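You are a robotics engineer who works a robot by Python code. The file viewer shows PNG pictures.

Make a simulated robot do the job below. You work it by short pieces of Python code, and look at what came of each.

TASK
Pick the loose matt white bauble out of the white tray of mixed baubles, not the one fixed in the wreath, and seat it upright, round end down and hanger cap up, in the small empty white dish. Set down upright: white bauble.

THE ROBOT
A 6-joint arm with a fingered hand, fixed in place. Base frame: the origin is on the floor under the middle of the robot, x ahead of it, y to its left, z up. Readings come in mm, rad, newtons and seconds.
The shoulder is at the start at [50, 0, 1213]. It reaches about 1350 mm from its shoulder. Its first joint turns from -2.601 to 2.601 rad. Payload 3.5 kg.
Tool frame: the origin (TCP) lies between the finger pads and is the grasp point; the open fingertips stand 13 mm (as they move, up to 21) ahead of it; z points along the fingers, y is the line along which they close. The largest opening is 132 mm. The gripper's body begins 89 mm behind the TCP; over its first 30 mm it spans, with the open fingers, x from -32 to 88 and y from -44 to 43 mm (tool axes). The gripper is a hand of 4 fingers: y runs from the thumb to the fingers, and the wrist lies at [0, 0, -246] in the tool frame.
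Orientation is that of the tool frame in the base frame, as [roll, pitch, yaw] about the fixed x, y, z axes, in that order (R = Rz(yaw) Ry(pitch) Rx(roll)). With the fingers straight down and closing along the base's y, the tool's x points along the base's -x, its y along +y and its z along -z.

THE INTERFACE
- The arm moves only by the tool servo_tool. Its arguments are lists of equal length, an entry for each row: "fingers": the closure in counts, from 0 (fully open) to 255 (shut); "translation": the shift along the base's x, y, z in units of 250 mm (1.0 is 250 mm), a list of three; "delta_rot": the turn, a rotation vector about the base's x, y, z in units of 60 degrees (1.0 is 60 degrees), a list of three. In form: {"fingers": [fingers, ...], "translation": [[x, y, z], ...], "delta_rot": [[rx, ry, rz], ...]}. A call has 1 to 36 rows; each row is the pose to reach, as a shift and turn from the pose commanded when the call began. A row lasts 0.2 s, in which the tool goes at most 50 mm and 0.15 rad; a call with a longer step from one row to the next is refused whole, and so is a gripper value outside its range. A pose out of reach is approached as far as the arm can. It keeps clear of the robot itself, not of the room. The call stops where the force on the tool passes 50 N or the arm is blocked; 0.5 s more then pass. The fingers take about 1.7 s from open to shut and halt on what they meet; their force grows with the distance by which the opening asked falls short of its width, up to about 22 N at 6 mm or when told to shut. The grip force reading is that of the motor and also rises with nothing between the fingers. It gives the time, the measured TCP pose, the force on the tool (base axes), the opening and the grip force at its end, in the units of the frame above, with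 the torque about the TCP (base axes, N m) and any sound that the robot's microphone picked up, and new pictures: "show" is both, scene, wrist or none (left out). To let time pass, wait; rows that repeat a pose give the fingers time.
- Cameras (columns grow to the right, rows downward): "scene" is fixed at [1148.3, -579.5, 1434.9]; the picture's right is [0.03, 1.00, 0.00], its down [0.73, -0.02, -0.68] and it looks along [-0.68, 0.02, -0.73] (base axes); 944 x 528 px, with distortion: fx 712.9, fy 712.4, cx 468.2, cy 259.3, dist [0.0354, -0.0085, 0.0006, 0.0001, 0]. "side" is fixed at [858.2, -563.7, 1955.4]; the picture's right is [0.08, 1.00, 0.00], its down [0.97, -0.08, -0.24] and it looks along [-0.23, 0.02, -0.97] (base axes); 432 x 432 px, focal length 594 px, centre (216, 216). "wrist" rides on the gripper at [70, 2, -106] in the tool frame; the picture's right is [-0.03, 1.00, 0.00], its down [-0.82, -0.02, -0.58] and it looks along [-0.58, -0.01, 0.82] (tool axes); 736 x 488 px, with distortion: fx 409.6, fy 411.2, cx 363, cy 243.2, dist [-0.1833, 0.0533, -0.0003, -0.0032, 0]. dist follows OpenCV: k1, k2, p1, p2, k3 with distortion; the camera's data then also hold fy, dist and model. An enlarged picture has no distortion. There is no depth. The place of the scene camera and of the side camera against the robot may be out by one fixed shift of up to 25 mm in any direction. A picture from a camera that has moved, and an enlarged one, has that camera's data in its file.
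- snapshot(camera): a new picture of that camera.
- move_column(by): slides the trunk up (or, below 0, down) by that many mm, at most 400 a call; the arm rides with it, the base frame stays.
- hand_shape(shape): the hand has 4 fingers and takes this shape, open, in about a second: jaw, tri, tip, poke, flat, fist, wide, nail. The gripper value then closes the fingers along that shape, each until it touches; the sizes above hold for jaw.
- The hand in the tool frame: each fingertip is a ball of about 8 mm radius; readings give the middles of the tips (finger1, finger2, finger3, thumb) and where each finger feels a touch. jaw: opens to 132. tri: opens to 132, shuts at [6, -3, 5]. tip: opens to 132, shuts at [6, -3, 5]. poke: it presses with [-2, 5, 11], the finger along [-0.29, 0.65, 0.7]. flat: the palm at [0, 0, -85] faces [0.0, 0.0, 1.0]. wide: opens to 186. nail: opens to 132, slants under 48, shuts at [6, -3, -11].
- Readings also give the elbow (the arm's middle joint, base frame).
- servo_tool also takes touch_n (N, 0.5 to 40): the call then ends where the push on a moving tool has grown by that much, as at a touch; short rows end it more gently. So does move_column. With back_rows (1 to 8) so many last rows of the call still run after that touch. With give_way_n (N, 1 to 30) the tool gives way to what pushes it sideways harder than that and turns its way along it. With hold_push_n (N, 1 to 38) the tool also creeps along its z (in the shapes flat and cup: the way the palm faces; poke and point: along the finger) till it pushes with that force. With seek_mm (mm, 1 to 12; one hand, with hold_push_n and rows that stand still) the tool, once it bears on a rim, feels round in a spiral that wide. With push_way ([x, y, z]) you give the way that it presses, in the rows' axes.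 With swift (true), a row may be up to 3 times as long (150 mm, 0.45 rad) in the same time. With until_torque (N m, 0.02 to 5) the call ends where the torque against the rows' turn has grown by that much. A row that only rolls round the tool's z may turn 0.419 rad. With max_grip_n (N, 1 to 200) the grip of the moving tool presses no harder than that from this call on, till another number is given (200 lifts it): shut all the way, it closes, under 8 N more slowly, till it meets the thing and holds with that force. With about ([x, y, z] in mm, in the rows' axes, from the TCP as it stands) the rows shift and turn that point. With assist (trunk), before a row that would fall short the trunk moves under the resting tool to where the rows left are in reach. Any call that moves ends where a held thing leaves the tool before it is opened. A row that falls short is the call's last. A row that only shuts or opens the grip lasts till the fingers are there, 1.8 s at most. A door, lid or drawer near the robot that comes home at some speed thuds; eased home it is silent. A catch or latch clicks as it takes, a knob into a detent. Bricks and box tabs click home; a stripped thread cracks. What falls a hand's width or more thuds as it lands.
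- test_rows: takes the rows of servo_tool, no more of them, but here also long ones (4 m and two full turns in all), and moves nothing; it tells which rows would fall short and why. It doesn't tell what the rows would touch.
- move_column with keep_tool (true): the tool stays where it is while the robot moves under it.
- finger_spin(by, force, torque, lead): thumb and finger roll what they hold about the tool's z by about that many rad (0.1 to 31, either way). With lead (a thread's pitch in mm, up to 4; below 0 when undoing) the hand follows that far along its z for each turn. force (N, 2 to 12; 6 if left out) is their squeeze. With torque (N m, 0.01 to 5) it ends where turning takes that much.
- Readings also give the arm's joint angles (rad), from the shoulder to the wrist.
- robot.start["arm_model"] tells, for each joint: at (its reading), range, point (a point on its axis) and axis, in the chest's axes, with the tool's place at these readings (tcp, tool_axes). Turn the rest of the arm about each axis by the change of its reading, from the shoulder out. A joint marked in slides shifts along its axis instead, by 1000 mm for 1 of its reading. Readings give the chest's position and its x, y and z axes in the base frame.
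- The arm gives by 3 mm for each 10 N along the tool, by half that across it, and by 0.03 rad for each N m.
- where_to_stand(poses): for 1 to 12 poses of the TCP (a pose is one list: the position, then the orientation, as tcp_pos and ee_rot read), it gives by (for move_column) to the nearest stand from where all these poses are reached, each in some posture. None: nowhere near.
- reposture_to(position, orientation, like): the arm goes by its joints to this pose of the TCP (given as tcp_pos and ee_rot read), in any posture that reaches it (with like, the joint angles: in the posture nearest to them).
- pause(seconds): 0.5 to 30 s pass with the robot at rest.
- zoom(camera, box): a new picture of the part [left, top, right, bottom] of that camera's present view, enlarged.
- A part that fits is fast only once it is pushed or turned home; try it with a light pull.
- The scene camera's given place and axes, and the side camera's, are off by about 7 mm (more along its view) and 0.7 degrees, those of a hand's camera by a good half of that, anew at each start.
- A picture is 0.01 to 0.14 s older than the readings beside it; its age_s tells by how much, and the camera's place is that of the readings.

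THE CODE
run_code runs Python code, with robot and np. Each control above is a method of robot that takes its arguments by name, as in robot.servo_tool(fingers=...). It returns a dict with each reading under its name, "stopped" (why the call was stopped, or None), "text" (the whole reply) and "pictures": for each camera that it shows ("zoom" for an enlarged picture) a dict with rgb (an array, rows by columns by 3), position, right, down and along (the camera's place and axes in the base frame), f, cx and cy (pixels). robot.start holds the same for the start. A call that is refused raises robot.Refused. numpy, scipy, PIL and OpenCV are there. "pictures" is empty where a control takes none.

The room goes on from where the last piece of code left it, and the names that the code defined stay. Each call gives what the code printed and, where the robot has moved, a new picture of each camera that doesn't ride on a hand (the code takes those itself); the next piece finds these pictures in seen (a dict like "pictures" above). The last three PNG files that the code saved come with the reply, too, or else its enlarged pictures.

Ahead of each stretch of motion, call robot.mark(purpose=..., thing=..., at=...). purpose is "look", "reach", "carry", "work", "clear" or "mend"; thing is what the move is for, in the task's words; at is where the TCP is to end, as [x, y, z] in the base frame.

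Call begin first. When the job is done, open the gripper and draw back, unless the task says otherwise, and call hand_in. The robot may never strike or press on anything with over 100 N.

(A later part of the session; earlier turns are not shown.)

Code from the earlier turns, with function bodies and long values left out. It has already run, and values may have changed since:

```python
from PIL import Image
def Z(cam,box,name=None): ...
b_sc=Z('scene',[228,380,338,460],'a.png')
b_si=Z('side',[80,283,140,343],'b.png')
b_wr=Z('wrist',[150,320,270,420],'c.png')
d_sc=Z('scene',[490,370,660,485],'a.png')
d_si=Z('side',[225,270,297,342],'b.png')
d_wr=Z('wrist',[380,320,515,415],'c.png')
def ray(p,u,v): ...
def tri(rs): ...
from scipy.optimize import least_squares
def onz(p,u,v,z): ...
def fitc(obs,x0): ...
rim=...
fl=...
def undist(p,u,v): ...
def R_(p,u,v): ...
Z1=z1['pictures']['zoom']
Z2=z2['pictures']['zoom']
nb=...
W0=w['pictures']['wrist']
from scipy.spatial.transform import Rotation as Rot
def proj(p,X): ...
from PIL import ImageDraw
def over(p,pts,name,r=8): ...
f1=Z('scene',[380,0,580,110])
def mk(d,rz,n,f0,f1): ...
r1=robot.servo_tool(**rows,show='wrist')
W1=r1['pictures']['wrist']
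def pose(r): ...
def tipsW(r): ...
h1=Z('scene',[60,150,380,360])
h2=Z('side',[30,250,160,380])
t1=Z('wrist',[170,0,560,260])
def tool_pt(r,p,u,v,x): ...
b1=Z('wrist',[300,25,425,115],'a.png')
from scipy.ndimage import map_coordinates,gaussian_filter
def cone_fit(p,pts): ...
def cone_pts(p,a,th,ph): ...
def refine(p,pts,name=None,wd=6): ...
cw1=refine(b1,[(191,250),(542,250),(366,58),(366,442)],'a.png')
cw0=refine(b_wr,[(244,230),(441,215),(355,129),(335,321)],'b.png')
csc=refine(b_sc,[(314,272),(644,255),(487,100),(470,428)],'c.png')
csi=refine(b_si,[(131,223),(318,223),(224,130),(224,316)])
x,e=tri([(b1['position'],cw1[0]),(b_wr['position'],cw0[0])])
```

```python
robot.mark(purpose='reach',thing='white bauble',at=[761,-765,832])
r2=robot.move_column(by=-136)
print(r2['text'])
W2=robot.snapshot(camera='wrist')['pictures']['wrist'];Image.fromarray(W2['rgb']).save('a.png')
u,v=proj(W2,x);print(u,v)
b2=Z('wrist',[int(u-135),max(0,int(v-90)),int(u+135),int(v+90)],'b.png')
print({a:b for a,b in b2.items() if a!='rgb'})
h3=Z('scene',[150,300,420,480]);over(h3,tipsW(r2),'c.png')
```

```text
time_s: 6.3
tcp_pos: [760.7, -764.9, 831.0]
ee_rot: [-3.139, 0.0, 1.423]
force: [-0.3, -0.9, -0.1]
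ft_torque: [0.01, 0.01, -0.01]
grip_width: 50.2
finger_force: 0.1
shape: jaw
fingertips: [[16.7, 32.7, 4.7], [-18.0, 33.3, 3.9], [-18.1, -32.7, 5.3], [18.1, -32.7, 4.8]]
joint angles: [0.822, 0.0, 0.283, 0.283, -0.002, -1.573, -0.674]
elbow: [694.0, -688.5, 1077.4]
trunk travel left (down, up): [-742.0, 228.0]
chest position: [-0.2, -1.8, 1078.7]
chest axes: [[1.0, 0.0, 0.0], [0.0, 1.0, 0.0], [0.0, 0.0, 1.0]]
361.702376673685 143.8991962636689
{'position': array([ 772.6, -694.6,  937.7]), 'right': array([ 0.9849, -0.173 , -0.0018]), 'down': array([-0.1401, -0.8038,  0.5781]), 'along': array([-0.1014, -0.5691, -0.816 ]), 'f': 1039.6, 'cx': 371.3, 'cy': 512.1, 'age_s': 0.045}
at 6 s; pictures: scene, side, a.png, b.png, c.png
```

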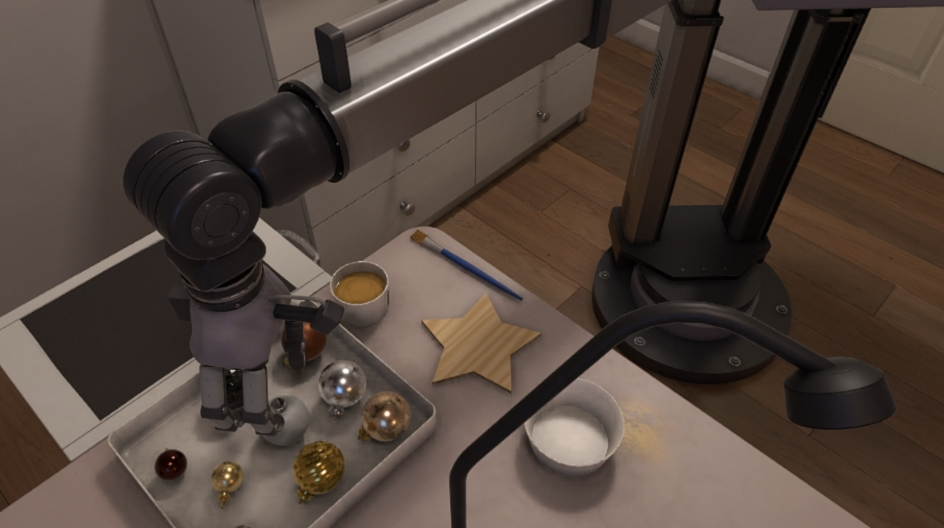

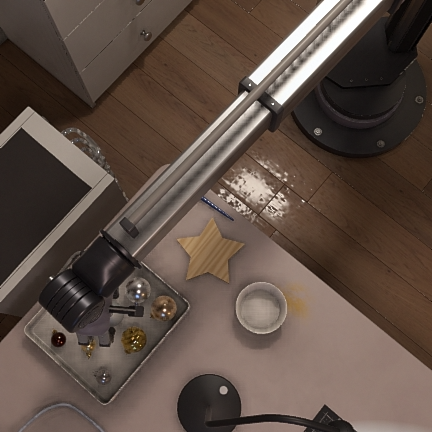

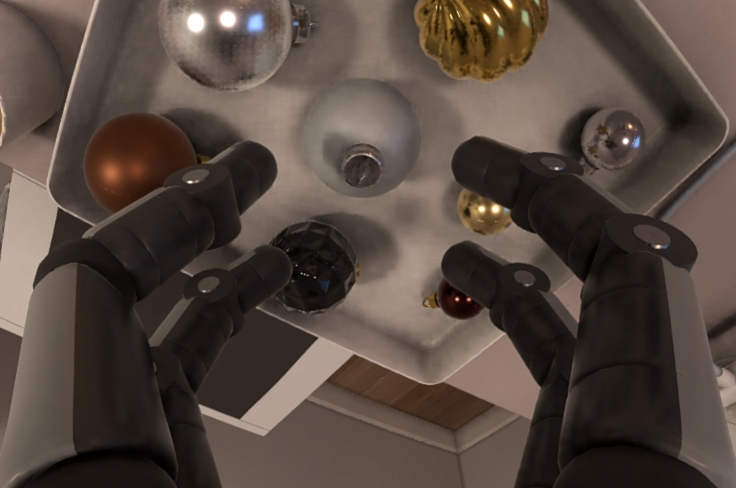

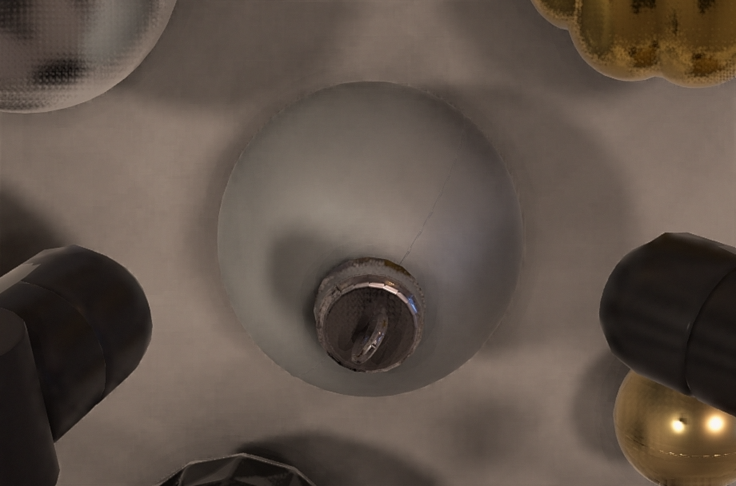

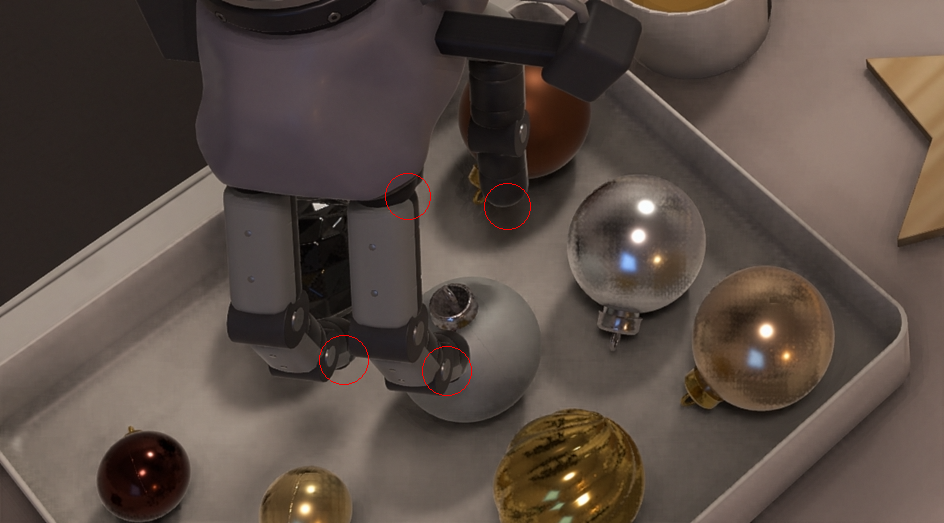

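```python
print(r1['pictures']['wrist']['position'],W2['position'])
fa=Z('wrist',[160,120,310,320],'a.png');fb=Z('wrist',[425,120,575,320],'b.png')
full2=Z('wrist',[60,0,660,330],'c.png')
for p in(fa,fb,full2):print({a:b for a,b in p.items() if a in('f','cx','cy','position')})
cw2=refine(b2,[(218,240),(524,240),(370,81),(370,397)])
print(tri([(b1['position'],cw1[0]),(b2['position'],cw2[0])]))
d1=cw1[0]/np.sin(cw1[1]);d2=cw2[0]/np.sin(cw2[1])
rr=np.linalg.lstsq((d1-d2)[:,None],b2['position']-b1['position'],rcond=None)[0][0];print(rr,b1['position']+rr*d1,b2['position']+rr*d2)
```

```text
[ 772.7 -695.8 1073.6] [ 772.6 -694.6  937.7]
{'position': array([ 772.6, -694.6,  937.7]), 'f': 946.0, 'cx': 677.4, 'cy': 300.7}
{'position': array([ 772.6, -694.6,  937.7]), 'f': 933.8, 'cx': 36.2, 'cy': 300.6}
{'position': array([ 772.6, -694.6,  937.7]), 'f': 430.6, 'cx': 367.1, 'cy': 315.4}
(array([ 760.21933403, -760.94041043,  760.80022444]), [0.0, 0.0])
25.01893929527987 [ 760.6218702 -758.7254584  771.4181562] [ 760.98240726 -756.96534701  771.4096796 ]
at 6 s; pictures: a.png, b.png, c.png
```

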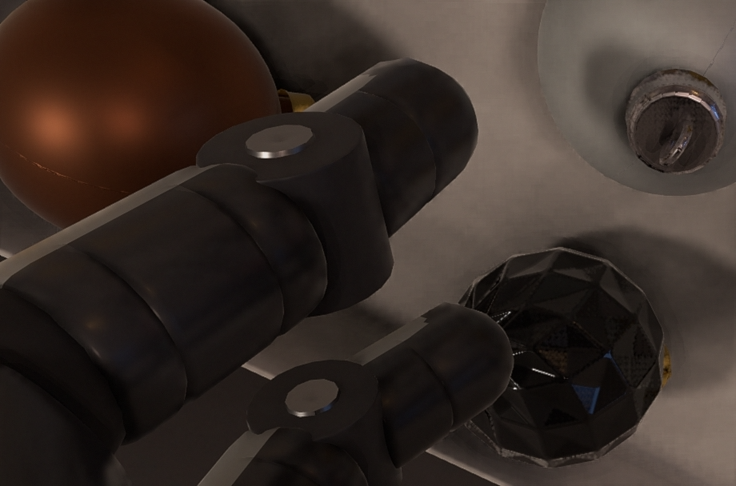

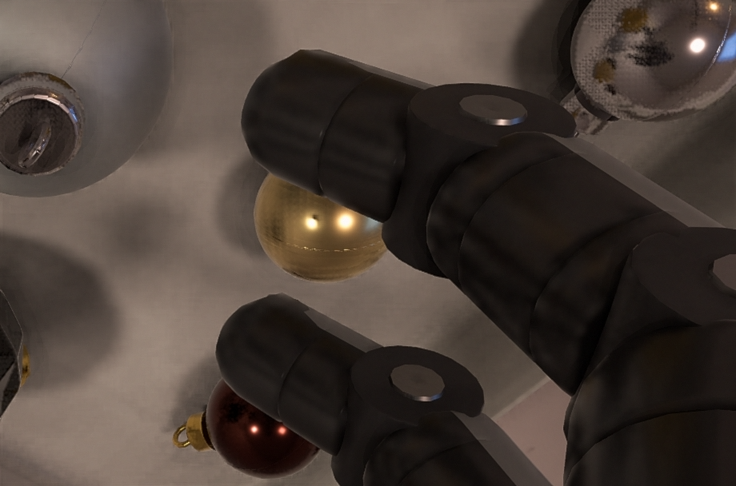

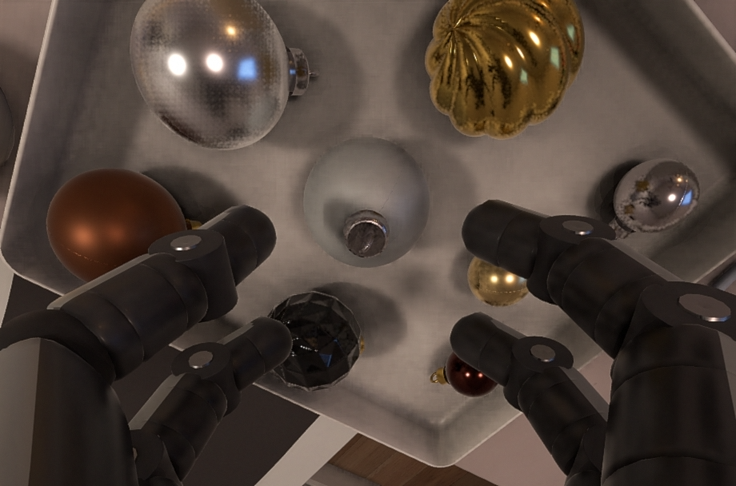

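```python
def rough(p,pts): return cone_fit(p,pts)
def arcfit(p,pts,rad_guess):
    a,th=cone_fit(p,pts);return a,th
tipobs=[(fa,(18,-33,5),[(425,62),(452,77),(470,100),(478,127),(472,155),(455,178)]),
(fa,(-18,-33,5),[(462,305),(488,314),(506,333),(514,357),(509,382),(497,398)]),
(fb,(18,33,5),[(290,55),(265,71),(248,93),(241,120),(247,147),(265,169)]),
(fb,(-18,33,5),[(265,297),(241,308),(224,326),(216,350),(221,375),(236,393)])]
def snap_edge(p,pts):
    im=gaussian_filter(p['rgb'].astype(float).sum(2),1);a,th=cone_fit(p,pts);c=proj(p,p['position']+100*a);out=[]
    for q in pts:
        n=np.array(q)-c;n/=np.linalg.norm(n);s=np.arange(-4,4.01,.2);L=np.array(q)+s[:,None]*n
        g=np.gradient(map_coordinates(im,[L[:,1],L[:,0]],order=1));out.append(L[np.abs(g).argmax()])
    return out
def camrays(p,pts): # in camera axes
    D=np.array([[(u-p['cx'])/p['f'],(v-p['cy'])/p['f'],1] for u,v in pts]);return D/np.linalg.norm(D,axis=1)[:,None]
def camaxes(p): return np.stack([p['right'],p['down'],p['along']],1)
P2,R2=pose(r2);P1,R1=pose(r1);P0,R0=pose(robot.start)
for (P,R,W) in((P0,R0,W0),(P1,R1,W1),(P2,R2,W2)): print((R.T@(W['position']-P)).round(1),(R.T@camaxes(W)).round(4).T.tolist())
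tipD=[(np.array(t,float),camrays(p,snap_edge(p,pts))) for p,t,pts in tipobs]
pins=[(camrays(fa,[(279,140)])[0],1,-1),(camrays(fa,[(312,396)])[0],-1,-1),(camrays(fb,[(493,108)])[0],1,1),(camrays(fb,[(417,381)])[0],-1,1)]
Mc=R1.T@camaxes(W1);U,_,Vt=np.linalg.svd(Mc);Mc=U@Vt;tc=np.array([70,2.3,-105.7])
views=[(b_wr,cw0,P0,R0),(b1,cw1,P1,R1),(b2,cw2,P2,R2)]
def res(x):
    M=Rot.from_rotvec(x[:3]).as_matrix()@Mc;t=tc+x[3:6];C=x[6:9];rt=x[9];out=list(x[:3]/0.006)+list(x[3:6]/3)+[(rt-8)/0.5]
    for T,D in tipD:
        for d in D: out.append((np.linalg.norm(np.cross(T-t,M@d))-rt)/0.6)
    for d,sx,sy in pins:
        X=np.array([18*sx+x[10],sy*x[11],x[12]]);out+=list(np.cross(X-t,M@d)/0.3)
    out.append((x[10]-9.5)/1.5)
    for i,(p,(a,th),P,R) in enumerate(views):
        dp=x[13+6*i:16+6*i];dr=x[16+6*i:19+6*i];out+=list(dp/0.5)+list(dr/0.0015)
        Rr=Rot.from_rotvec(dr).as_matrix()@R
        d=Rr@M@camaxes(p).T@a;o=P+dp+Rr@t
        out+=list(np.cross(C-o,d)/0.2);out.append((np.linalg.norm(C-o)*np.sin(th)-25)/0.08)
    return np.array(out)
x0=np.r_[np.zeros(6),760,-758,771,8,9.5,47,-12,np.zeros(18)]
sol=least_squares(res,x0);xs=sol.x;print(xs.round(4),2*sol.cost,len(sol.fun));print(np.sqrt(np.diag(np.linalg.inv(sol.jac.T@sol.jac)))[:13].round(3))
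Mw=Rot.from_rotvec(xs[:3]).as_matrix()@Mc;tw=tc+xs[3:6]
```

```text
[  69.7    2.7 -104.9] [[-0.0243, 0.9997, 0.0025], [-0.8153, -0.0184, -0.5786], [-0.5784, -0.0161, 0.8156]]
[  70.4    0.7 -105.8] [[-0.0261, 0.9996, -0.0001], [-0.8151, -0.0214, -0.5788], [-0.5786, -0.015, 0.8154]]
[  71.3    1.1 -106.7] [[-0.0261, 0.9996, -0.0008], [-0.8157, -0.0217, -0.578], [-0.5778, -0.0144, 0.816]]
[-1.800000e-03  6.000000e-03 -3.900000e-03 -3.165700e+00 -2.518700e+00
  3.082400e+00  7.598699e+02 -7.603795e+02  7.671906e+02  7.864200e+00
  7.794000e+00  4.579040e+01 -1.192310e+01 -3.560000e-02 -6.580000e-02
  1.702000e-01 -4.000000e-04 -4.000000e-04 -3.000000e-04 -2.497000e-01
  9.880000e-02 -1.953000e-01  2.000000e-04  4.000000e-04  0.000000e+00
  2.853000e-01 -3.300000e-02  2.510000e-02 -0.000000e+00 -2.000000e-04
 -0.000000e+00] 192.8242120961168 74
[0.002 0.002 0.002 0.597 0.332 0.858 0.479 0.604 1.027 0.171 0.706 0.448
 1.168]
at 6 s; pictures: none, as the robot has not moved
```

```python
np.set_printoptions(suppress=True,linewidth=150)
f=sol.fun;print(f[:7].round(1));print(f[7:31].reshape(4,6).round(1));print(f[31:43].reshape(4,3).round(1));print(f[43].round(1));print(f[44:].reshape(3,10).round(1))
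for T,D in tipD:
    r=least_squares(lambda X:[np.linalg.norm(np.cross(np.array([T[0],X[0],X[1]])-tc,Mc@d))-X[2] for d in D],[T[1],T[2],8]);print(T,r.x.round(1),np.abs(r.fun).max().round(2))
for d,sx,sy in pins:
    dd=Mc@d;print(sx,sy,(tc+dd*(18*sx+9-tc[0])/dd[0]).round(1))
for rr_ in (r1,r2): print(rr_['fingertips'])
```

```text
[-0.3  1.  -0.7 -1.1 -0.8  1.  -0.3]
[[ 0.2 -0.5 -1.  -1.2 -1.5 -1. ]
 [ 0.3 -1.  -1.3 -1.2 -0.7 -0.4]
 [ 0.8  1.1  1.   1.2  0.6 -0. ]
 [-0.2  0.1  0.6  1.2  1.1  1.3]]
[[-8.8 -2.8 -5.4]
 [ 4.7 -0.2  3.9]
 [-1.8  2.1 -1.9]
 [-1.3 -0.1 -1.1]]
-1.1
[[-0.1 -0.1  0.3 -0.3 -0.3 -0.2  0.1  0.1  0.  -0.7]
 [-0.5  0.2 -0.4  0.1  0.3  0.  -0.1 -0.2  0.   0.7]
 [ 0.6 -0.1  0.1 -0.  -0.1 -0.   0.   0.2 -0.1 -0.1]]
[ 18. -33.   5.] [-33.7   7.9   8.4] 0.09
[-18. -33.   5.] [-33.2   4.2   8.6] 0.14
[18. 33.  5.] [36.1  7.8  8.1] 0.12
[-18.  33.   5.] [35.3  3.8  8.2] 0.11
1 -1 [ 27.  -41.  -14.1]
-1 -1 [ -9.  -46.7 -13.8]
1 1 [ 27.   50.9 -10.7]
-1 1 [ -9.   49.1 -14. ]
[[17.7, 31.7, 4.9], [-17.4, 31.8, 4.8], [-18.1, -32.7, 5.3], [18.1, -32.7, 4.8]]
[[16.7, 32.7, 4.7], [-18.0, 33.3, 3.9], [-18.1, -32.7, 5.3], [18.1, -32.7, 4.8]]
at 6 s; pictures: none, as the robot has not moved
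```

```python
def res(x):
    M=Rot.from_rotvec(x[:3]).as_matrix()@Mc;t=tc+x[3:6];C=x[6:9];rt=x[9];out=list(x[:3]/0.006)+list(x[3:6]/3)+[(rt-8)/0.5,(x[10]-33)/0.5,(x[11]-5)/0.7,x[12]]
    for T,D in tipD:
        T=np.array([T[0],np.sign(T[1])*x[10],x[11]])
        for d in D: out.append((np.linalg.norm(np.cross(T-t,M@d))-rt)/0.4)
    for i,(p,(a,th),P,R) in enumerate(views):
        dp=x[13+6*i:16+6*i];dr=x[16+6*i:19+6*i];out+=list(dp/0.5)+list(dr/0.0015)
        Rr=Rot.from_rotvec(dr).as_matrix()@R
        d=Rr@M@camaxes(p).T@a;o=P+dp+Rr@t
        out+=list(np.cross(C-o,d)/0.2);out.append((np.linalg.norm(C-o)*np.sin(th)-25)/0.08)
    return np.array(out)
x0=np.r_[np.zeros(6),760,-758,771,8,33,5,0,np.zeros(18)]
sol=least_squares(res,x0);xs=sol.x;print(xs.round(4),2*sol.cost,len(sol.fun));print(np.sqrt(np.diag(np.linalg.inv(sol.jac.T@sol.jac)))[:13].round(3))
print(sol.fun[10:34].reshape(4,6).round(1))
Mw=Rot.from_rotvec(xs[:3]).as_matrix()@Mc;tw=tc+xs[3:6]
def fixed(p,P,R):
    q=dict(p);A=R@Mw;q['position']=P+R@tw;q['right'],q['down'],q['along']=A.T;return q
def sph(p,pts,r=None,name=None,wd=5):
    a,th=refine(p,pts,name,wd);return p['position'],a,th
F2=fixed(full2,P2,R2);F1=fixed(t1,P1,R1)
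Cw=xs[6:9]
obs2={'white':[(303,202),(429,202),(366,136),(366,268)],'silver':[(130,38),(289,70),(225,150),(160,112),(265,10)],'gold':[(425,62),(583,35),(495,137),(555,102),(450,0)],
'black':[(362,340),(315,291),(320,391),(280,372)],'brown':[(47,218),(110,168),(185,215),(70,268)],'sgold':[(468,278),(500,306),(527,288),(480,300)]}
NBW={}
for k,pts in obs2.items():
    a,th=cone_fit(F2,pts);r_=15 if k=='sgold' else 25;zc=Cw[2]-25+r_
    X=F2['position']+a*(zc-F2['position'][2])/a[2];rad=np.linalg.norm(X-F2['position'])*np.sin(th);NBW[k]=(X,rad)
    print(k,X.round(1),(X-Cw).round(1),rad.round(1))
```

```text
[   0.0019    0.0056   -0.0013   -3.7632   -1.2386    3.9875  760.0884 -761.1169  766.5586    7.9435   32.9184    4.7827   -0.       -0.0979
    0.0133   -0.0036    0.        0.0002   -0.0001   -0.0347    0.0573   -0.1441    0.0001    0.0001    0.        0.1326   -0.0706    0.1477
   -0.       -0.0001   -0.    ] 8.264628971797654 64
[0.003 0.002 0.002 0.542 0.33  0.982 0.482 0.605 1.123 0.212 0.291 0.683 1.   ]
[[ 0.2  0.2  0.1  0.3 -0.3 -0.2]
 [ 0.5 -0.4 -0.2 -0.   0.2  0.1]
 [ 0.   0.1 -0.   0.3 -0.3 -0.9]
 [-0.4 -0.5 -0.2  0.4  0.2  0.5]]
white [ 759.9 -760.9  766.6] [-0.2  0.2  0. ] 25.1
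silver [ 718.1 -705.8  766.6] [-42.   55.3   0. ] 24.7
gold [ 812.2 -718.9  766.6] [52.2 42.2  0. ] 24.2
black [ 723.4 -824.7  766.6] [-36.7 -63.6   0. ] 23.6
brown [ 658.5 -754.8  766.6] [-101.6    6.3    0. ] 24.9
sgold [ 814.3 -809.6  756.6] [ 54.2 -48.4 -10. ] 13.8
at 6 s; pictures: none, as the robot has not moved
```

```python
Dw=fixed(d_wr,P0,R0)
def adj(p,x):
    q=dict(p);Rr=Rot.from_rotvec(x[:3]).as_matrix();q['position']=p['position']+x[3:6]
    for k in('right','down','along'): q[k]=Rr@p[k]
    return q
known=[(NBW[k][0],nb[k][0],nb[k][1]) for k in('brown','silver','gold','black','sgold')]
tipsN=lambda P,R,y:[P+R@np.array([sx*18,sy*y,5]) for sx,sy in((1,1),(-1,1),(-1,-1),(1,-1))]
T0=tipsN(P0,R0,74);T1=tipsN(P1,R1,33);T2=tipsN(P2,R2,33)
ksc=[(h1,T1[3],(588,302)),(h3,T2[3],(503,184)),(f1,T0[1],(766,397)),(f1,T0[2],(143,404))]
ksi=[(h2,T1[3],(240,125)),(h2,T1[0],(226,257))]
def res2(x):
    a,b,sh=x[:6],x[6:12],x[12:15];out=list(a[:3]/.012)+list(b[:3]/.012)+list((a[3:]-sh)/6)+list((b[3:]-sh)/6)+list(sh/15)
    def pr(p,xx,X,uv,s):
        o,d=ray(adj(p,xx),*uv);return list(np.cross(X-o,d)/s)
    for X,ua,ub in known: out+=pr(Z1,a,X,ua,1)+pr(Z2,b,X,ub,1)
    out+=pr(b_sc,a,Cw,proj(b_sc,b_sc['position']+csc[0]*900),.4)+pr(b_si,b,Cw,proj(b_si,b_si['position']+csi[0]*900),.4)
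    for p,X,uv in ksc: out+=pr(p,a,X,uv,1.2)
    for p,X,uv in ksi: out+=pr(p,b,X,uv,1.2)
    cx,cy,zr,rr,zf,rf=x[15:21]
    for obs,z,r_ in((rim,zr,rr),(fl,zf,rf)):
        for (p,pts),q in zip(obs,(adj(d_sc,a),adj(d_si,b),adj(Dw,x[21:27]))):
            for uv in pts: out.append((np.linalg.norm(onz(q,*uv,z)[:2]-[cx,cy])-r_)/.6)
    out+=list(x[21:24]/.002)+list(x[24:27]/.7)
    return np.array(out)
s2=least_squares(res2,np.r_[np.zeros(15),770,-465,782,50,743,40,np.zeros(6)]);print(s2.x.round(4),2*s2.cost,len(s2.fun))
print(np.sqrt(np.diag(np.linalg.inv(s2.jac.T@s2.jac)))[15:21].round(2))
ASC,ASI=s2.x[:6],s2.x[6:12];dish=s2.x[15:21]
def links(y,h):
    out=[]
    for sx in(1,-1):
        for sy in(1,-1):
            for t in np.linspace(0,1,8): out.append((np.array([18*sx,sy*(y+16*t),h+17.5*t]),8+1.5*t))
    return out
zr=dish[2]-dish[4]-25;ri=dish[3]-1.3
for h in(6,8,10,12,14):
    yg=np.sqrt(33**2-18**2-h*h);row=[]
    for y in(yg,yg+2.5,yg+4): row.append(round(min(np.hypot(np.hypot(*p[:2])-ri,p[2]-zr)-r for p,r in links(y,h)),1))
    nn=[]
    for y in(30,31.5,33):
        a=np.radians(-8.5);A=np.array([[-np.sin(a),np.cos(a),0],[np.cos(a),np.sin(a),0],[0,0,1]]).T
        nn.append([round(min(np.linalg.norm(A@p-(NBW[k][0]-Cw))-r-25 for p,r in links(y,h)),1) for k in('silver','gold','black')])
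    print(h,round(yg,1),'dish',np.array(row),'nb',np.array(nn).tolist())
```

```text
[   0.0027   -0.0058    0.0029   -8.8152   -3.6654  -18.5812    0.0067   -0.0084   -0.0032   -3.8311   -7.5464  -11.8352   -5.8548   -5.1906
  -14.0817  773.0139 -467.1983  779.0672   49.7798  741.2819   39.3388    0.0008   -0.0013    0.0009   -0.1562    0.2263    0.2944] 27.669931440314635 115
[0.7  0.61 1.08 0.15 1.22 0.23]
6 27.0 dish [-0.8 -2.2 -3.3] nb [[2.1, 1.6, 17.8], [1.6, 1.2, 17.9], [1.1, 0.8, 18.1]]
8 26.5 dish [ 1.  -0.7 -1.7] nb [[2.9, 2.3, 18.1], [2.4, 1.9, 18.2], [1.8, 1.5, 18.3]]
10 25.8 dish [2.8 1.2 0.3] nb [[3.7, 3.1, 18.4], [3.2, 2.6, 18.5], [2.6, 2.1, 18.7]]
12 24.9 dish [4.7 3.2 2.1] nb [[4.6, 3.8, 18.8], [4.0, 3.3, 19.0], [3.5, 2.9, 19.1]]
14 23.9 dish [6.8 5.2 4.2] nb [[5.5, 4.7, 19.3], [4.9, 4.1, 19.5], [4.3, 3.6, 19.6]]
at 6 s; pictures: none, as the robot has not moved
```

```python
robot.mark(purpose='reach',thing='white bauble',at=[760.1,-761.1,783])
r3=robot.servo_tool(**mk([-0.9,4.0,0],0,3,158,166))
print(r3['text'])
def ball_tool(box,name=None):
    p=Z('wrist',box);q=dict(p);q['position']=tw.copy();q['right'],q['down'],q['along']=Mw.T
    return q
def find_ball(guess,box,name):
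    q=ball_tool(box);a=(guess-tw);dd=np.linalg.norm(a);a/=dd
    pts=cone_pts(q,a,np.arcsin(25/dd),np.linspace(0,2*np.pi,8,endpoint=False))
    a,th=refine(q,pts,None,12);a,th=refine(q,cone_pts(q,a,th,np.linspace(0,2*np.pi,8,endpoint=False)),name,4)
    return tw+a*25/np.sin(th)
P3,R3=pose(r3)
bt=find_ball(R3.T@(Cw-P3),[226,53,496,233],'a.png');print(bt,P3+R3@bt)
```

```text
time_s: 7.2
tcp_pos: [760.2, -760.6, 831.3]
ee_rot: [-3.139, 0.0, 1.423]
force: [0.4, 0.8, 0.2]
ft_torque: [0.03, -0.03, -0.03]
grip_width: 44.1
finger_force: 0.0
shape: jaw
fingertips: [[17.9, 29.6, 5.6], [-18.6, 29.3, 4.8], [-17.8, -28.5, 5.2], [18.3, -30.4, 5.0]]
joint angles: [0.819, 0.0, 0.281, 0.281, -0.002, -1.573, -0.67]
elbow: [694.7, -688.9, 1078.1]
joints allow a turn about the tool's z of: [3.665, -2.269]
trunk travel left (down, up): [-742.0, 228.0]
chest position: [-0.2, -1.8, 1078.7]
chest axes: [[1.0, 0.0, 0.0], [0.0, 1.0, 0.0], [0.0, 0.0, 1.0]]
[ 0.10757092 -0.4444239  64.61144867] [ 759.6105748  -760.40348864  766.68992072]
at 7 s; pictures: scene, side, a.png
```

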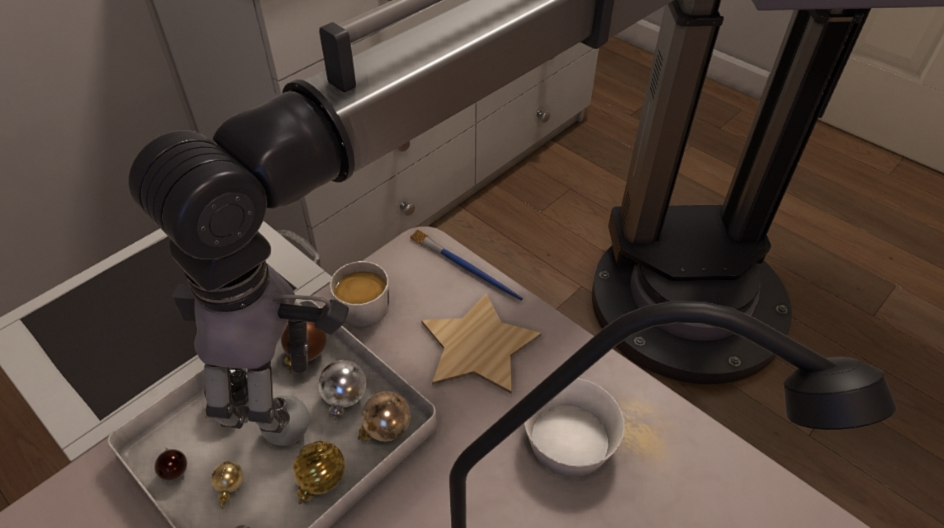

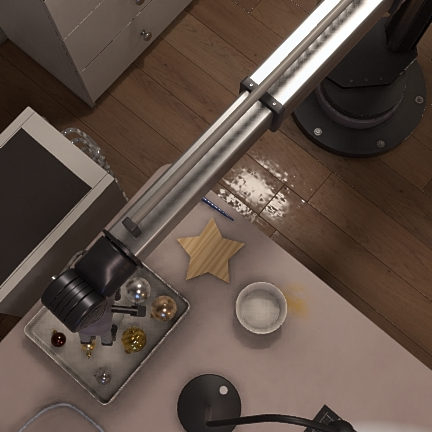

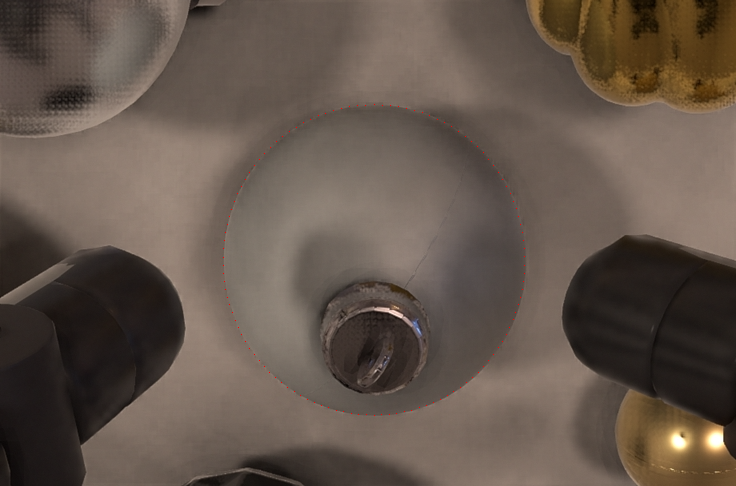

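```python
r4=robot.move_column(by=-48.6,touch_n=3)
print(r4['text'])
P4,R4=pose(r4)
bt=find_ball(R4.T@(Cw-P4),[196,90,526,310],'a.png');print(bt,P4+R4@bt)
Image.fromarray(robot.snapshot(camera='wrist')['pictures']['wrist']['rgb']).save('b.png')
_=Z('scene',[170,330,420,500],'c.png')
```

```text
time_s: 10.7
tcp_pos: [760.3, -762.7, 782.9]
ee_rot: [-3.139, 0.0, 1.423]
force: [-0.1, -1.1, -0.1]
ft_torque: [0.02, 0.01, -0.01]
grip_width: 44.9
finger_force: 0.1
shape: jaw
fingertips: [[18.5, 30.9, 4.9], [-17.5, 31.9, 5.1], [-18.4, -31.6, 5.9], [18.2, -31.3, 5.9]]
joint angles: [0.82, 0.0, 0.281, 0.281, -0.002, -1.573, -0.672]
elbow: [691.0, -688.3, 1028.9]
trunk travel left (down, up): [-694.0, 276.0]
chest position: [0.3, 0.3, 1029.1]
chest axes: [[1.0, 0.0, 0.0], [0.0, 1.0, 0.0], [0.0, 0.0, 1.0]]
[ 0.24900233 -0.05059625 15.34027069] [ 760.24728495 -762.4404048   767.55991204]
at 11 s; pictures: scene, side, a.png, b.png, c.png
```

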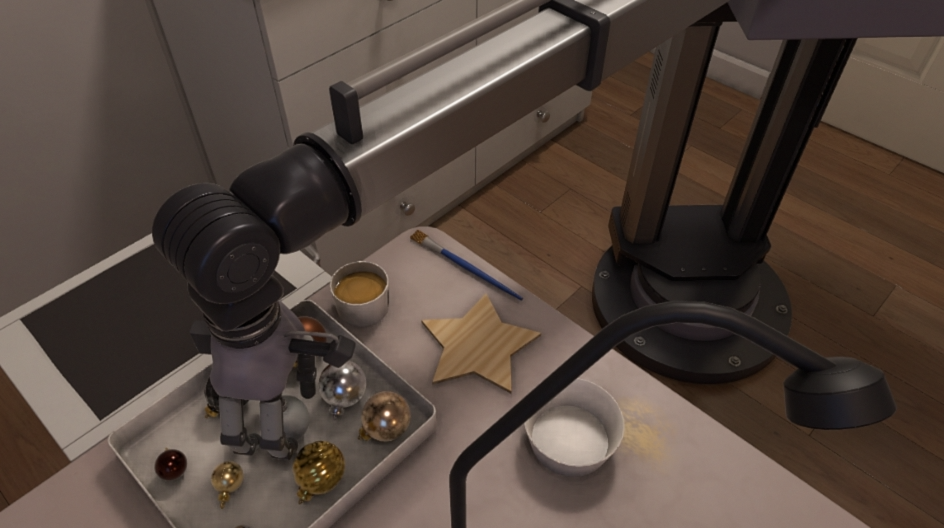

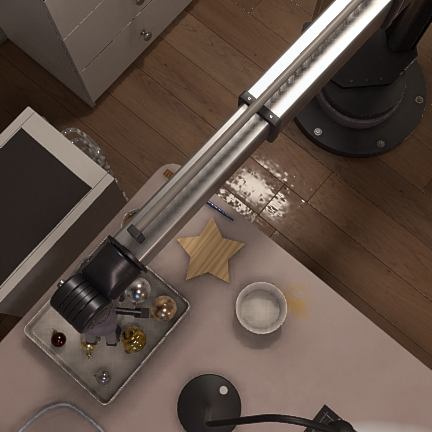

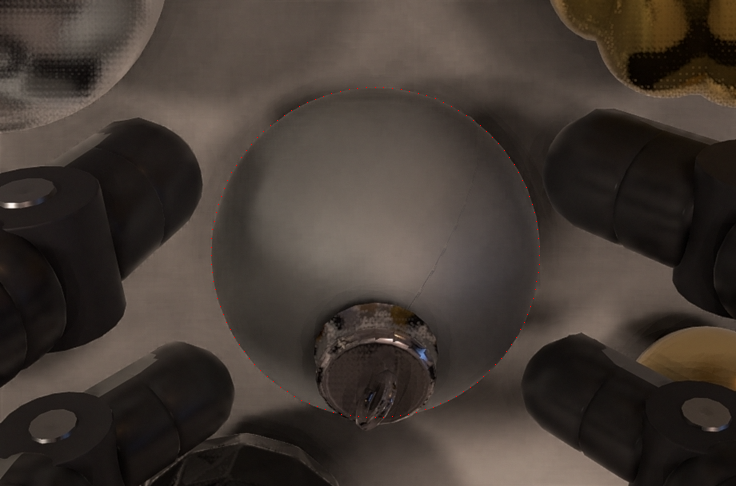

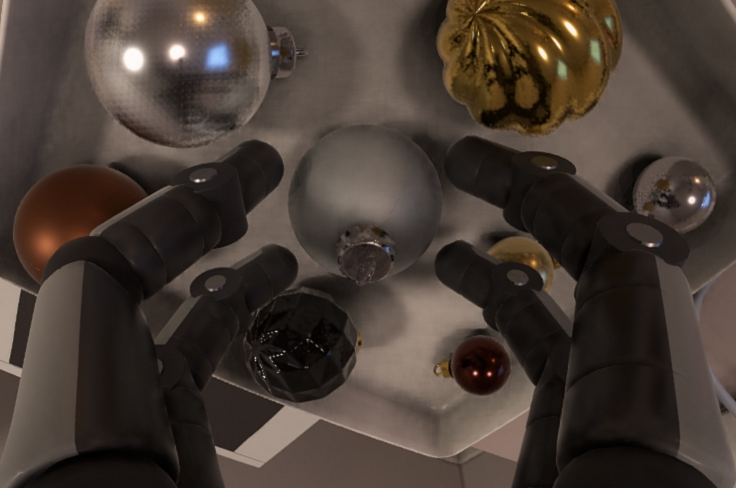

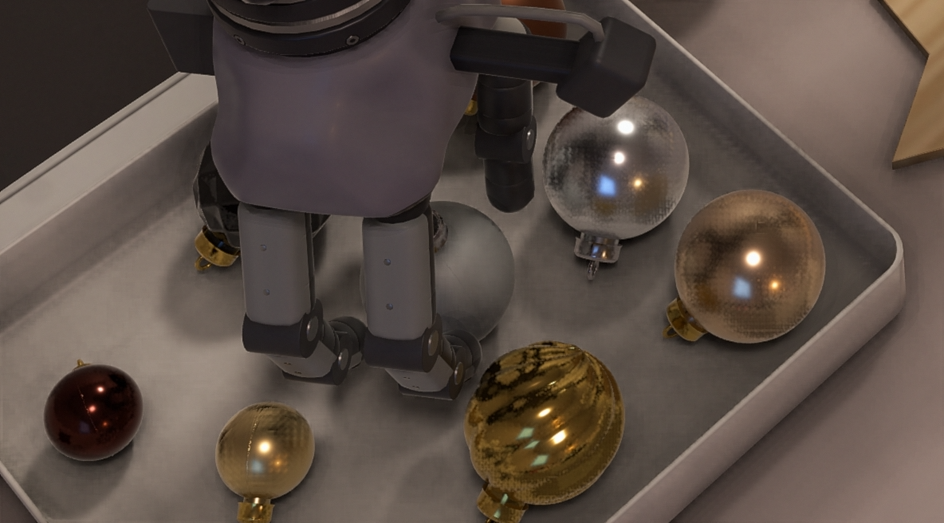

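```python
robot.mark(purpose='reach',thing='white bauble',at=[760.1,-761.1,783])
r5=robot.servo_tool(fingers=[255],translation=[[0,0,0]],delta_rot=[[0,0,0]],max_grip_n=5)
print(r5['text'])
bt=find_ball(bt,[196,90,526,310],'a.png');print(bt)
```

```text
time_s: 11.8
tcp_pos: [760.2, -762.7, 783.0]
ee_rot: [-3.139, 0.0, 1.423]
force: [0.3, -0.3, 0.9]
mean force: [0.09, 0.0, 0.59]
ft_torque: [0.01, -0.01, -0.01]
grip_width: 29.7
finger_force: 3.3
shape: jaw
fingertips: [[17.8, 24.0, 5.0], [-18.2, 24.5, 4.1], [-18.1, -22.0, 4.5], [19.1, -21.9, 5.0]]
touch: [[15.2, 19.4, 6.6], [-15.0, 20.2, 7.4], [-14.6, -17.4, 7.1], [14.8, -17.0, 5.9]]
joint angles: [0.82, 0.0, 0.281, 0.281, -0.002, -1.573, -0.672]
elbow: [691.0, -688.3, 1028.9]
joints allow a turn about the tool's z of: [3.665, -2.269]
trunk travel left (down, up): [-694.0, 276.0]
chest position: [0.3, 0.3, 1029.2]
chest axes: [[1.0, 0.0, 0.0], [0.0, 1.0, 0.0], [0.0, 0.0, 1.0]]
[-1.32562596  1.33033335 15.46373343]
at 12 s; pictures: scene, side, a.png
```

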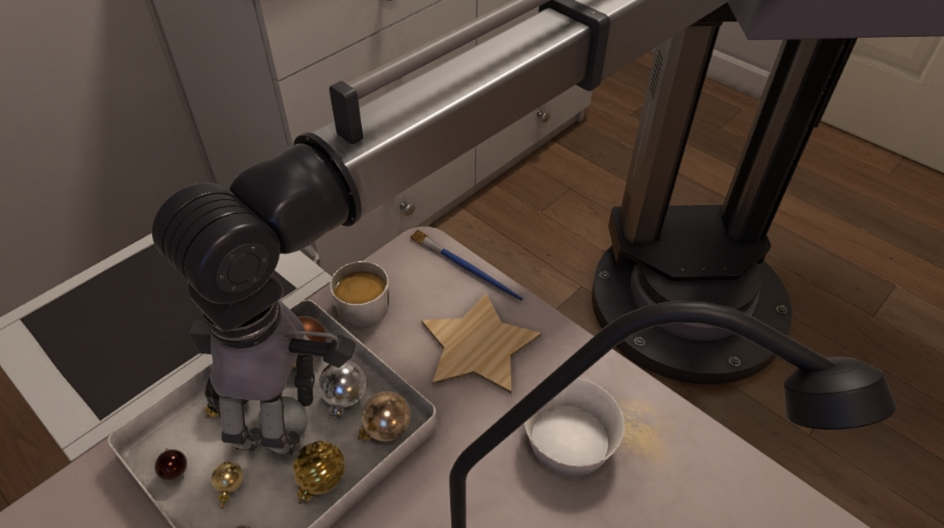

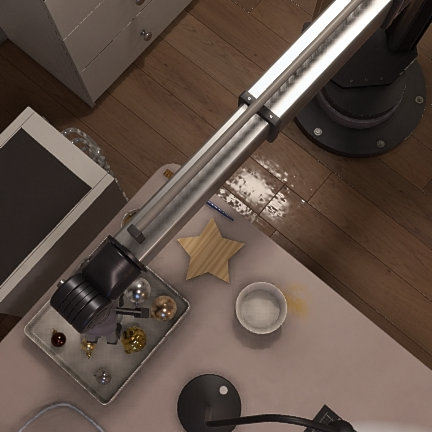

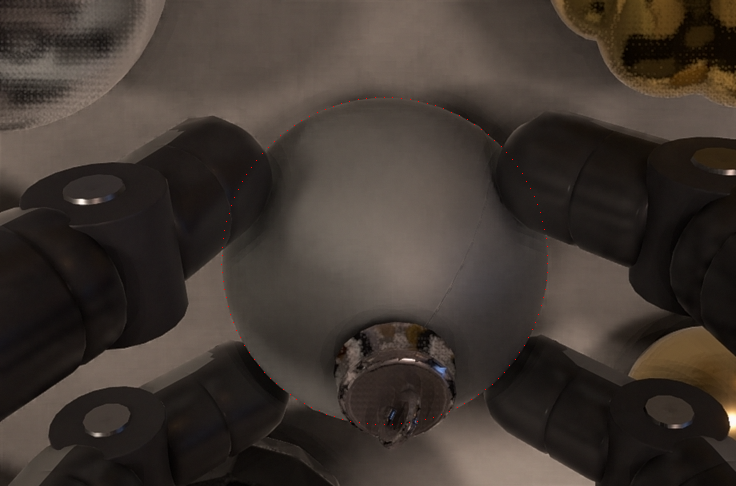

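```python
robot.mark(purpose='carry',thing='white bauble',at=[760,-761,858])
r6=robot.move_column(by=75)
print(r6['text'])
bt=find_ball(bt,[196,90,526,310],'a.png');print(bt)
s6=Z('scene',[170,300,420,500],'b.png')
```

```text
time_s: 13.2
tcp_pos: [759.8, -759.7, 857.6]
ee_rot: [-3.139, 0.0, 1.423]
force: [-0.1, -0.1, -0.6]
ft_torque: [-0.03, 0.01, 0.01]
grip_width: 28.4
finger_force: 3.2
shape: jaw
fingertips: [[17.8, 24.0, 5.0], [-18.0, 24.3, 5.5], [-17.9, -23.2, 5.1], [19.6, -22.1, 6.5]]
touch: [[14.5, 18.4, 7.0], [-15.1, 20.1, 7.4], [-14.6, -18.8, 6.6], [15.4, -16.9, 7.1]]
joint angles: [0.819, 0.0, 0.281, 0.281, -0.002, -1.573, -0.67]
elbow: [696.0, -685.7, 1101.3]
trunk travel left (down, up): [-769.0, 201.0]
chest position: [-0.3, 0.5, 1104.8]
chest axes: [[1.0, 0.0, 0.0], [0.0, 1.0, 0.0], [0.0, 0.0, 1.0]]
[-1.32043988  0.85659359 16.11614933]
at 13 s; pictures: scene, side, a.png, b.png
```

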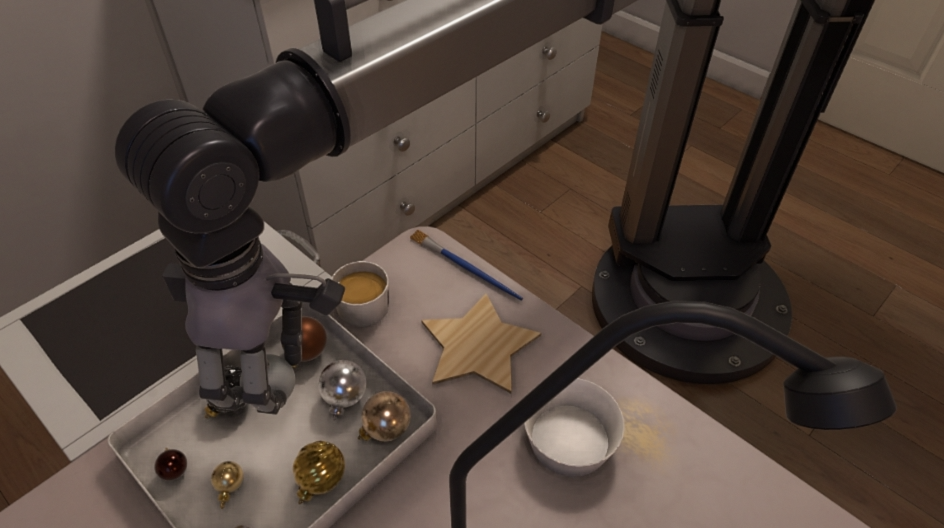

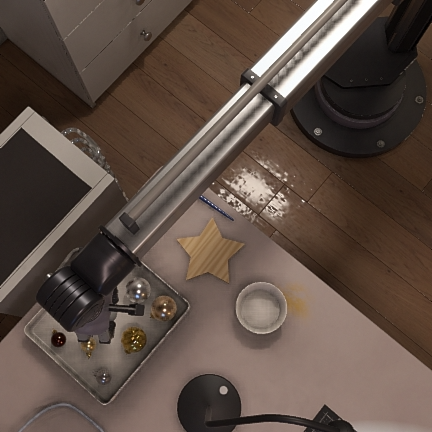

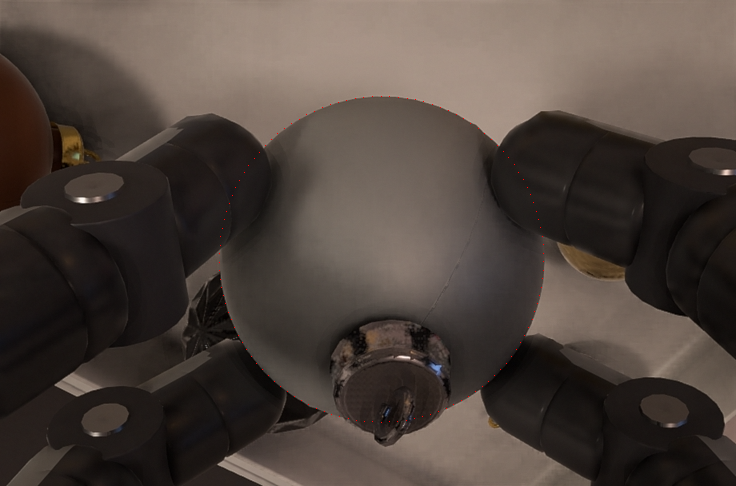

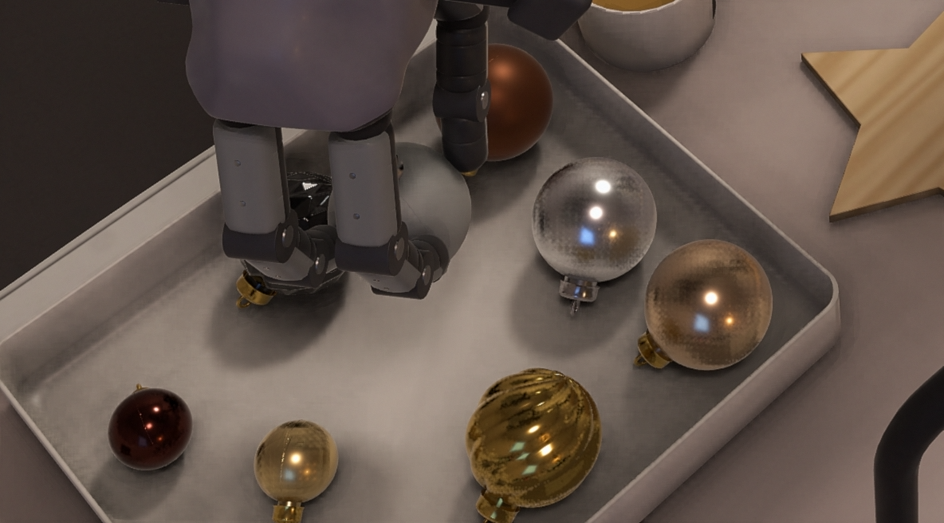

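```python
cp=ball_tool([310,205,435,305]);Image.fromarray(cp['rgb']).save('a.png')
print({a:b for a,b in cp.items() if a in('f','cx','cy')})
# calibrate the cap's height on the earlier upright view
F=fixed(b2,P2,R2)
for uv in[(371,327)]:
    o,d=ray(F,*uv);t=-(o-Cw)[:2]@d[:2]/(d[:2]@d[:2]);print(o+t*d-Cw)
I=Image.fromarray(cp['rgb']);dr=ImageDraw.Draw(I)
for t in np.linspace(0,2*np.pi,60):
    dr.point(tuple(proj(cp,bt+[7.0*np.cos(t),7.0*np.sin(t),-31])),fill=(255,0,0))
I.save('b.png')
I=Image.fromarray(b2['rgb']);dr=ImageDraw.Draw(I)
for t in np.linspace(0,2*np.pi,60):
    dr.point(tuple(proj(F,Cw+[7.0*np.cos(t),7.0*np.sin(t),31])),fill=(255,0,0))
I.crop((280,240,460,390)).resize((720,600),Image.LANCZOS).save('c.png')
```

```text
{'f': 1980.2, 'cx': 320.6, 'cy': 185.6}
[ 0.27950532 -0.0517217  31.58465106]
at 13 s; pictures: a.png, b.png, c.png
```

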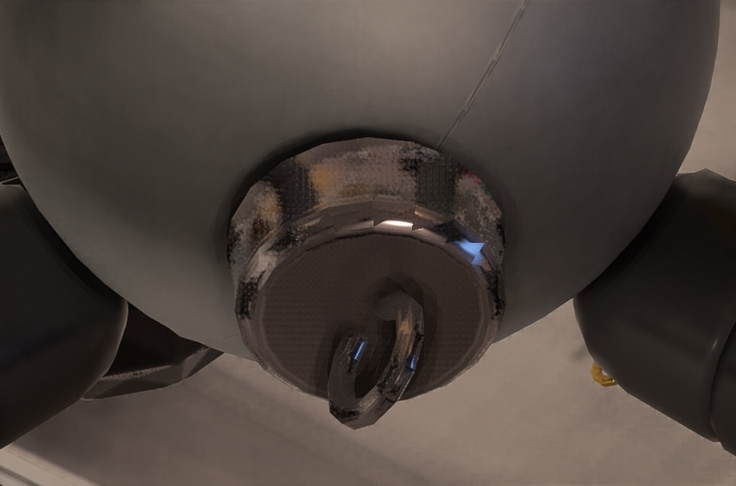

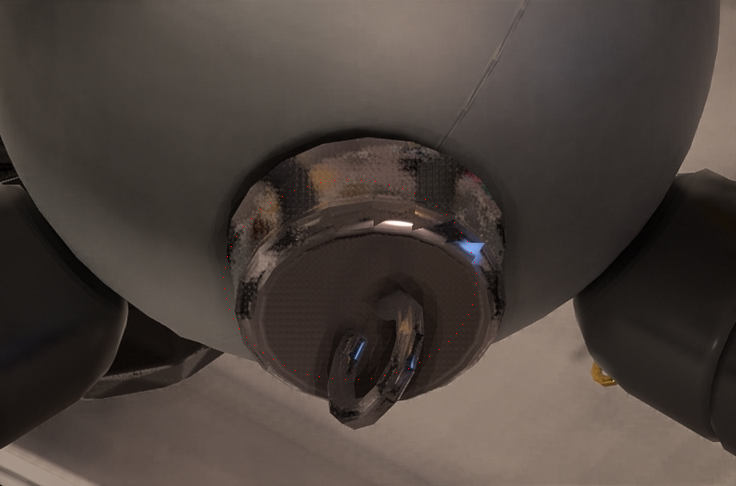

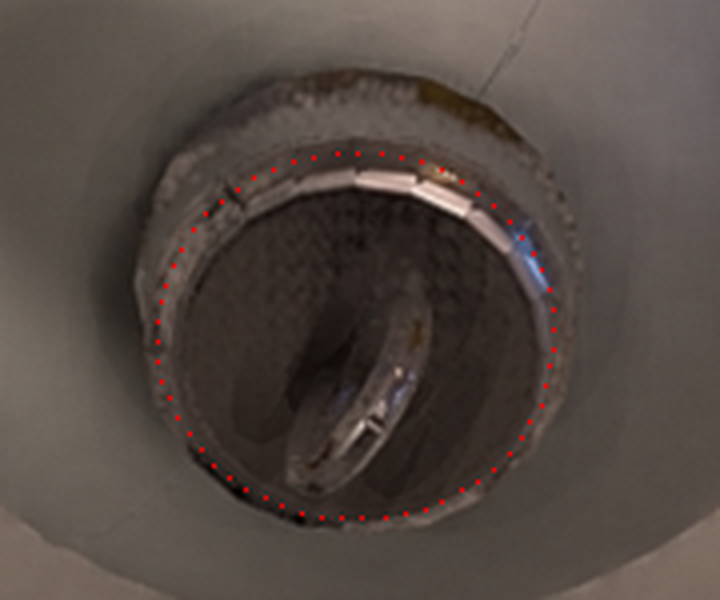

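```python
def axis_from(p,uv,c,L=31.6):
    o,d=ray(p,*uv);b=(c-o)@d;t=b-np.sqrt(L*L-np.linalg.norm(np.cross(c-o,d))**2);return (o+t*d-c)/L
ax=axis_from(cp,(371,322),bt);P6,R6=pose(r6);aw=R6@ax;print(ax,aw,np.degrees(np.arccos(aw[2])))
rv=np.cross(aw,[0,0,1]);rv=rv/np.linalg.norm(rv)*np.arccos(aw[2]);Rt=Rot.from_rotvec(rv).as_matrix()@R6
print(np.degrees(rv))
def links2(y,c):
    return [(Rt@(np.array([18*sx,sy*(y+16.5*t)+0.8,5-17*t])-c),8+1.5*t) for sx in(1,-1) for sy in(1,-1) for t in np.linspace(0,1,8)]
best=[]
for y in(23.5,26.5,28):
    print(y,[round(min(np.hypot(np.hypot(*p[:2])-ri,p[2]-zr)-r for p,r in links2(y,bt)[8*i:8*i+8]),1) for i in range(4)])
tgt=np.array([dish[0],dish[1],0])-Rt@bt;Pc=np.array([760.1,-761.0,857.8])
d=tgt-Pc;d[2]=246.4*(1+Rt[2,2]);print(tgt,d)
n=14;s=np.arange(1,n+1)/n;s=s*s*(3-2*s)
rows=dict(fingers=[255]*n,translation=[[d[0]*t/250,d[1]*t/250,d[2]*t*t/250] for t in s],delta_rot=[list(np.degrees(rv)*t/60) for t in s])
print(robot.test_rows(**rows)['text'])
```

```text
[-0.0751372   0.03564636 -0.99653587] [ 0.02674851 -0.07994774  0.9964401 ] 4.835989642502875
[-4.58611149 -1.53439801  0.        ]
23.5 [np.float64(3.9), np.float64(1.1), np.float64(7.8), np.float64(4.9)]
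26.5 [np.float64(2.0), np.float64(-0.6), np.float64(5.9), np.float64(3.0)]
28 [np.float64(1.2), np.float64(-1.6), np.float64(4.9), np.float64(1.9)]
[ 771.97299696 -464.48890637   15.93057229] [ 11.87299696 296.51109363   0.85356181]
every row is in reach
fingertips at the last pose, as now bent (base frame): [[799.0, -451.0, 853.0], [794.0, -486.0, 856.0], [747.0, -479.0, 854.0], [754.0, -443.0, 850.0]]
at 13 s; pictures: scene, side
```

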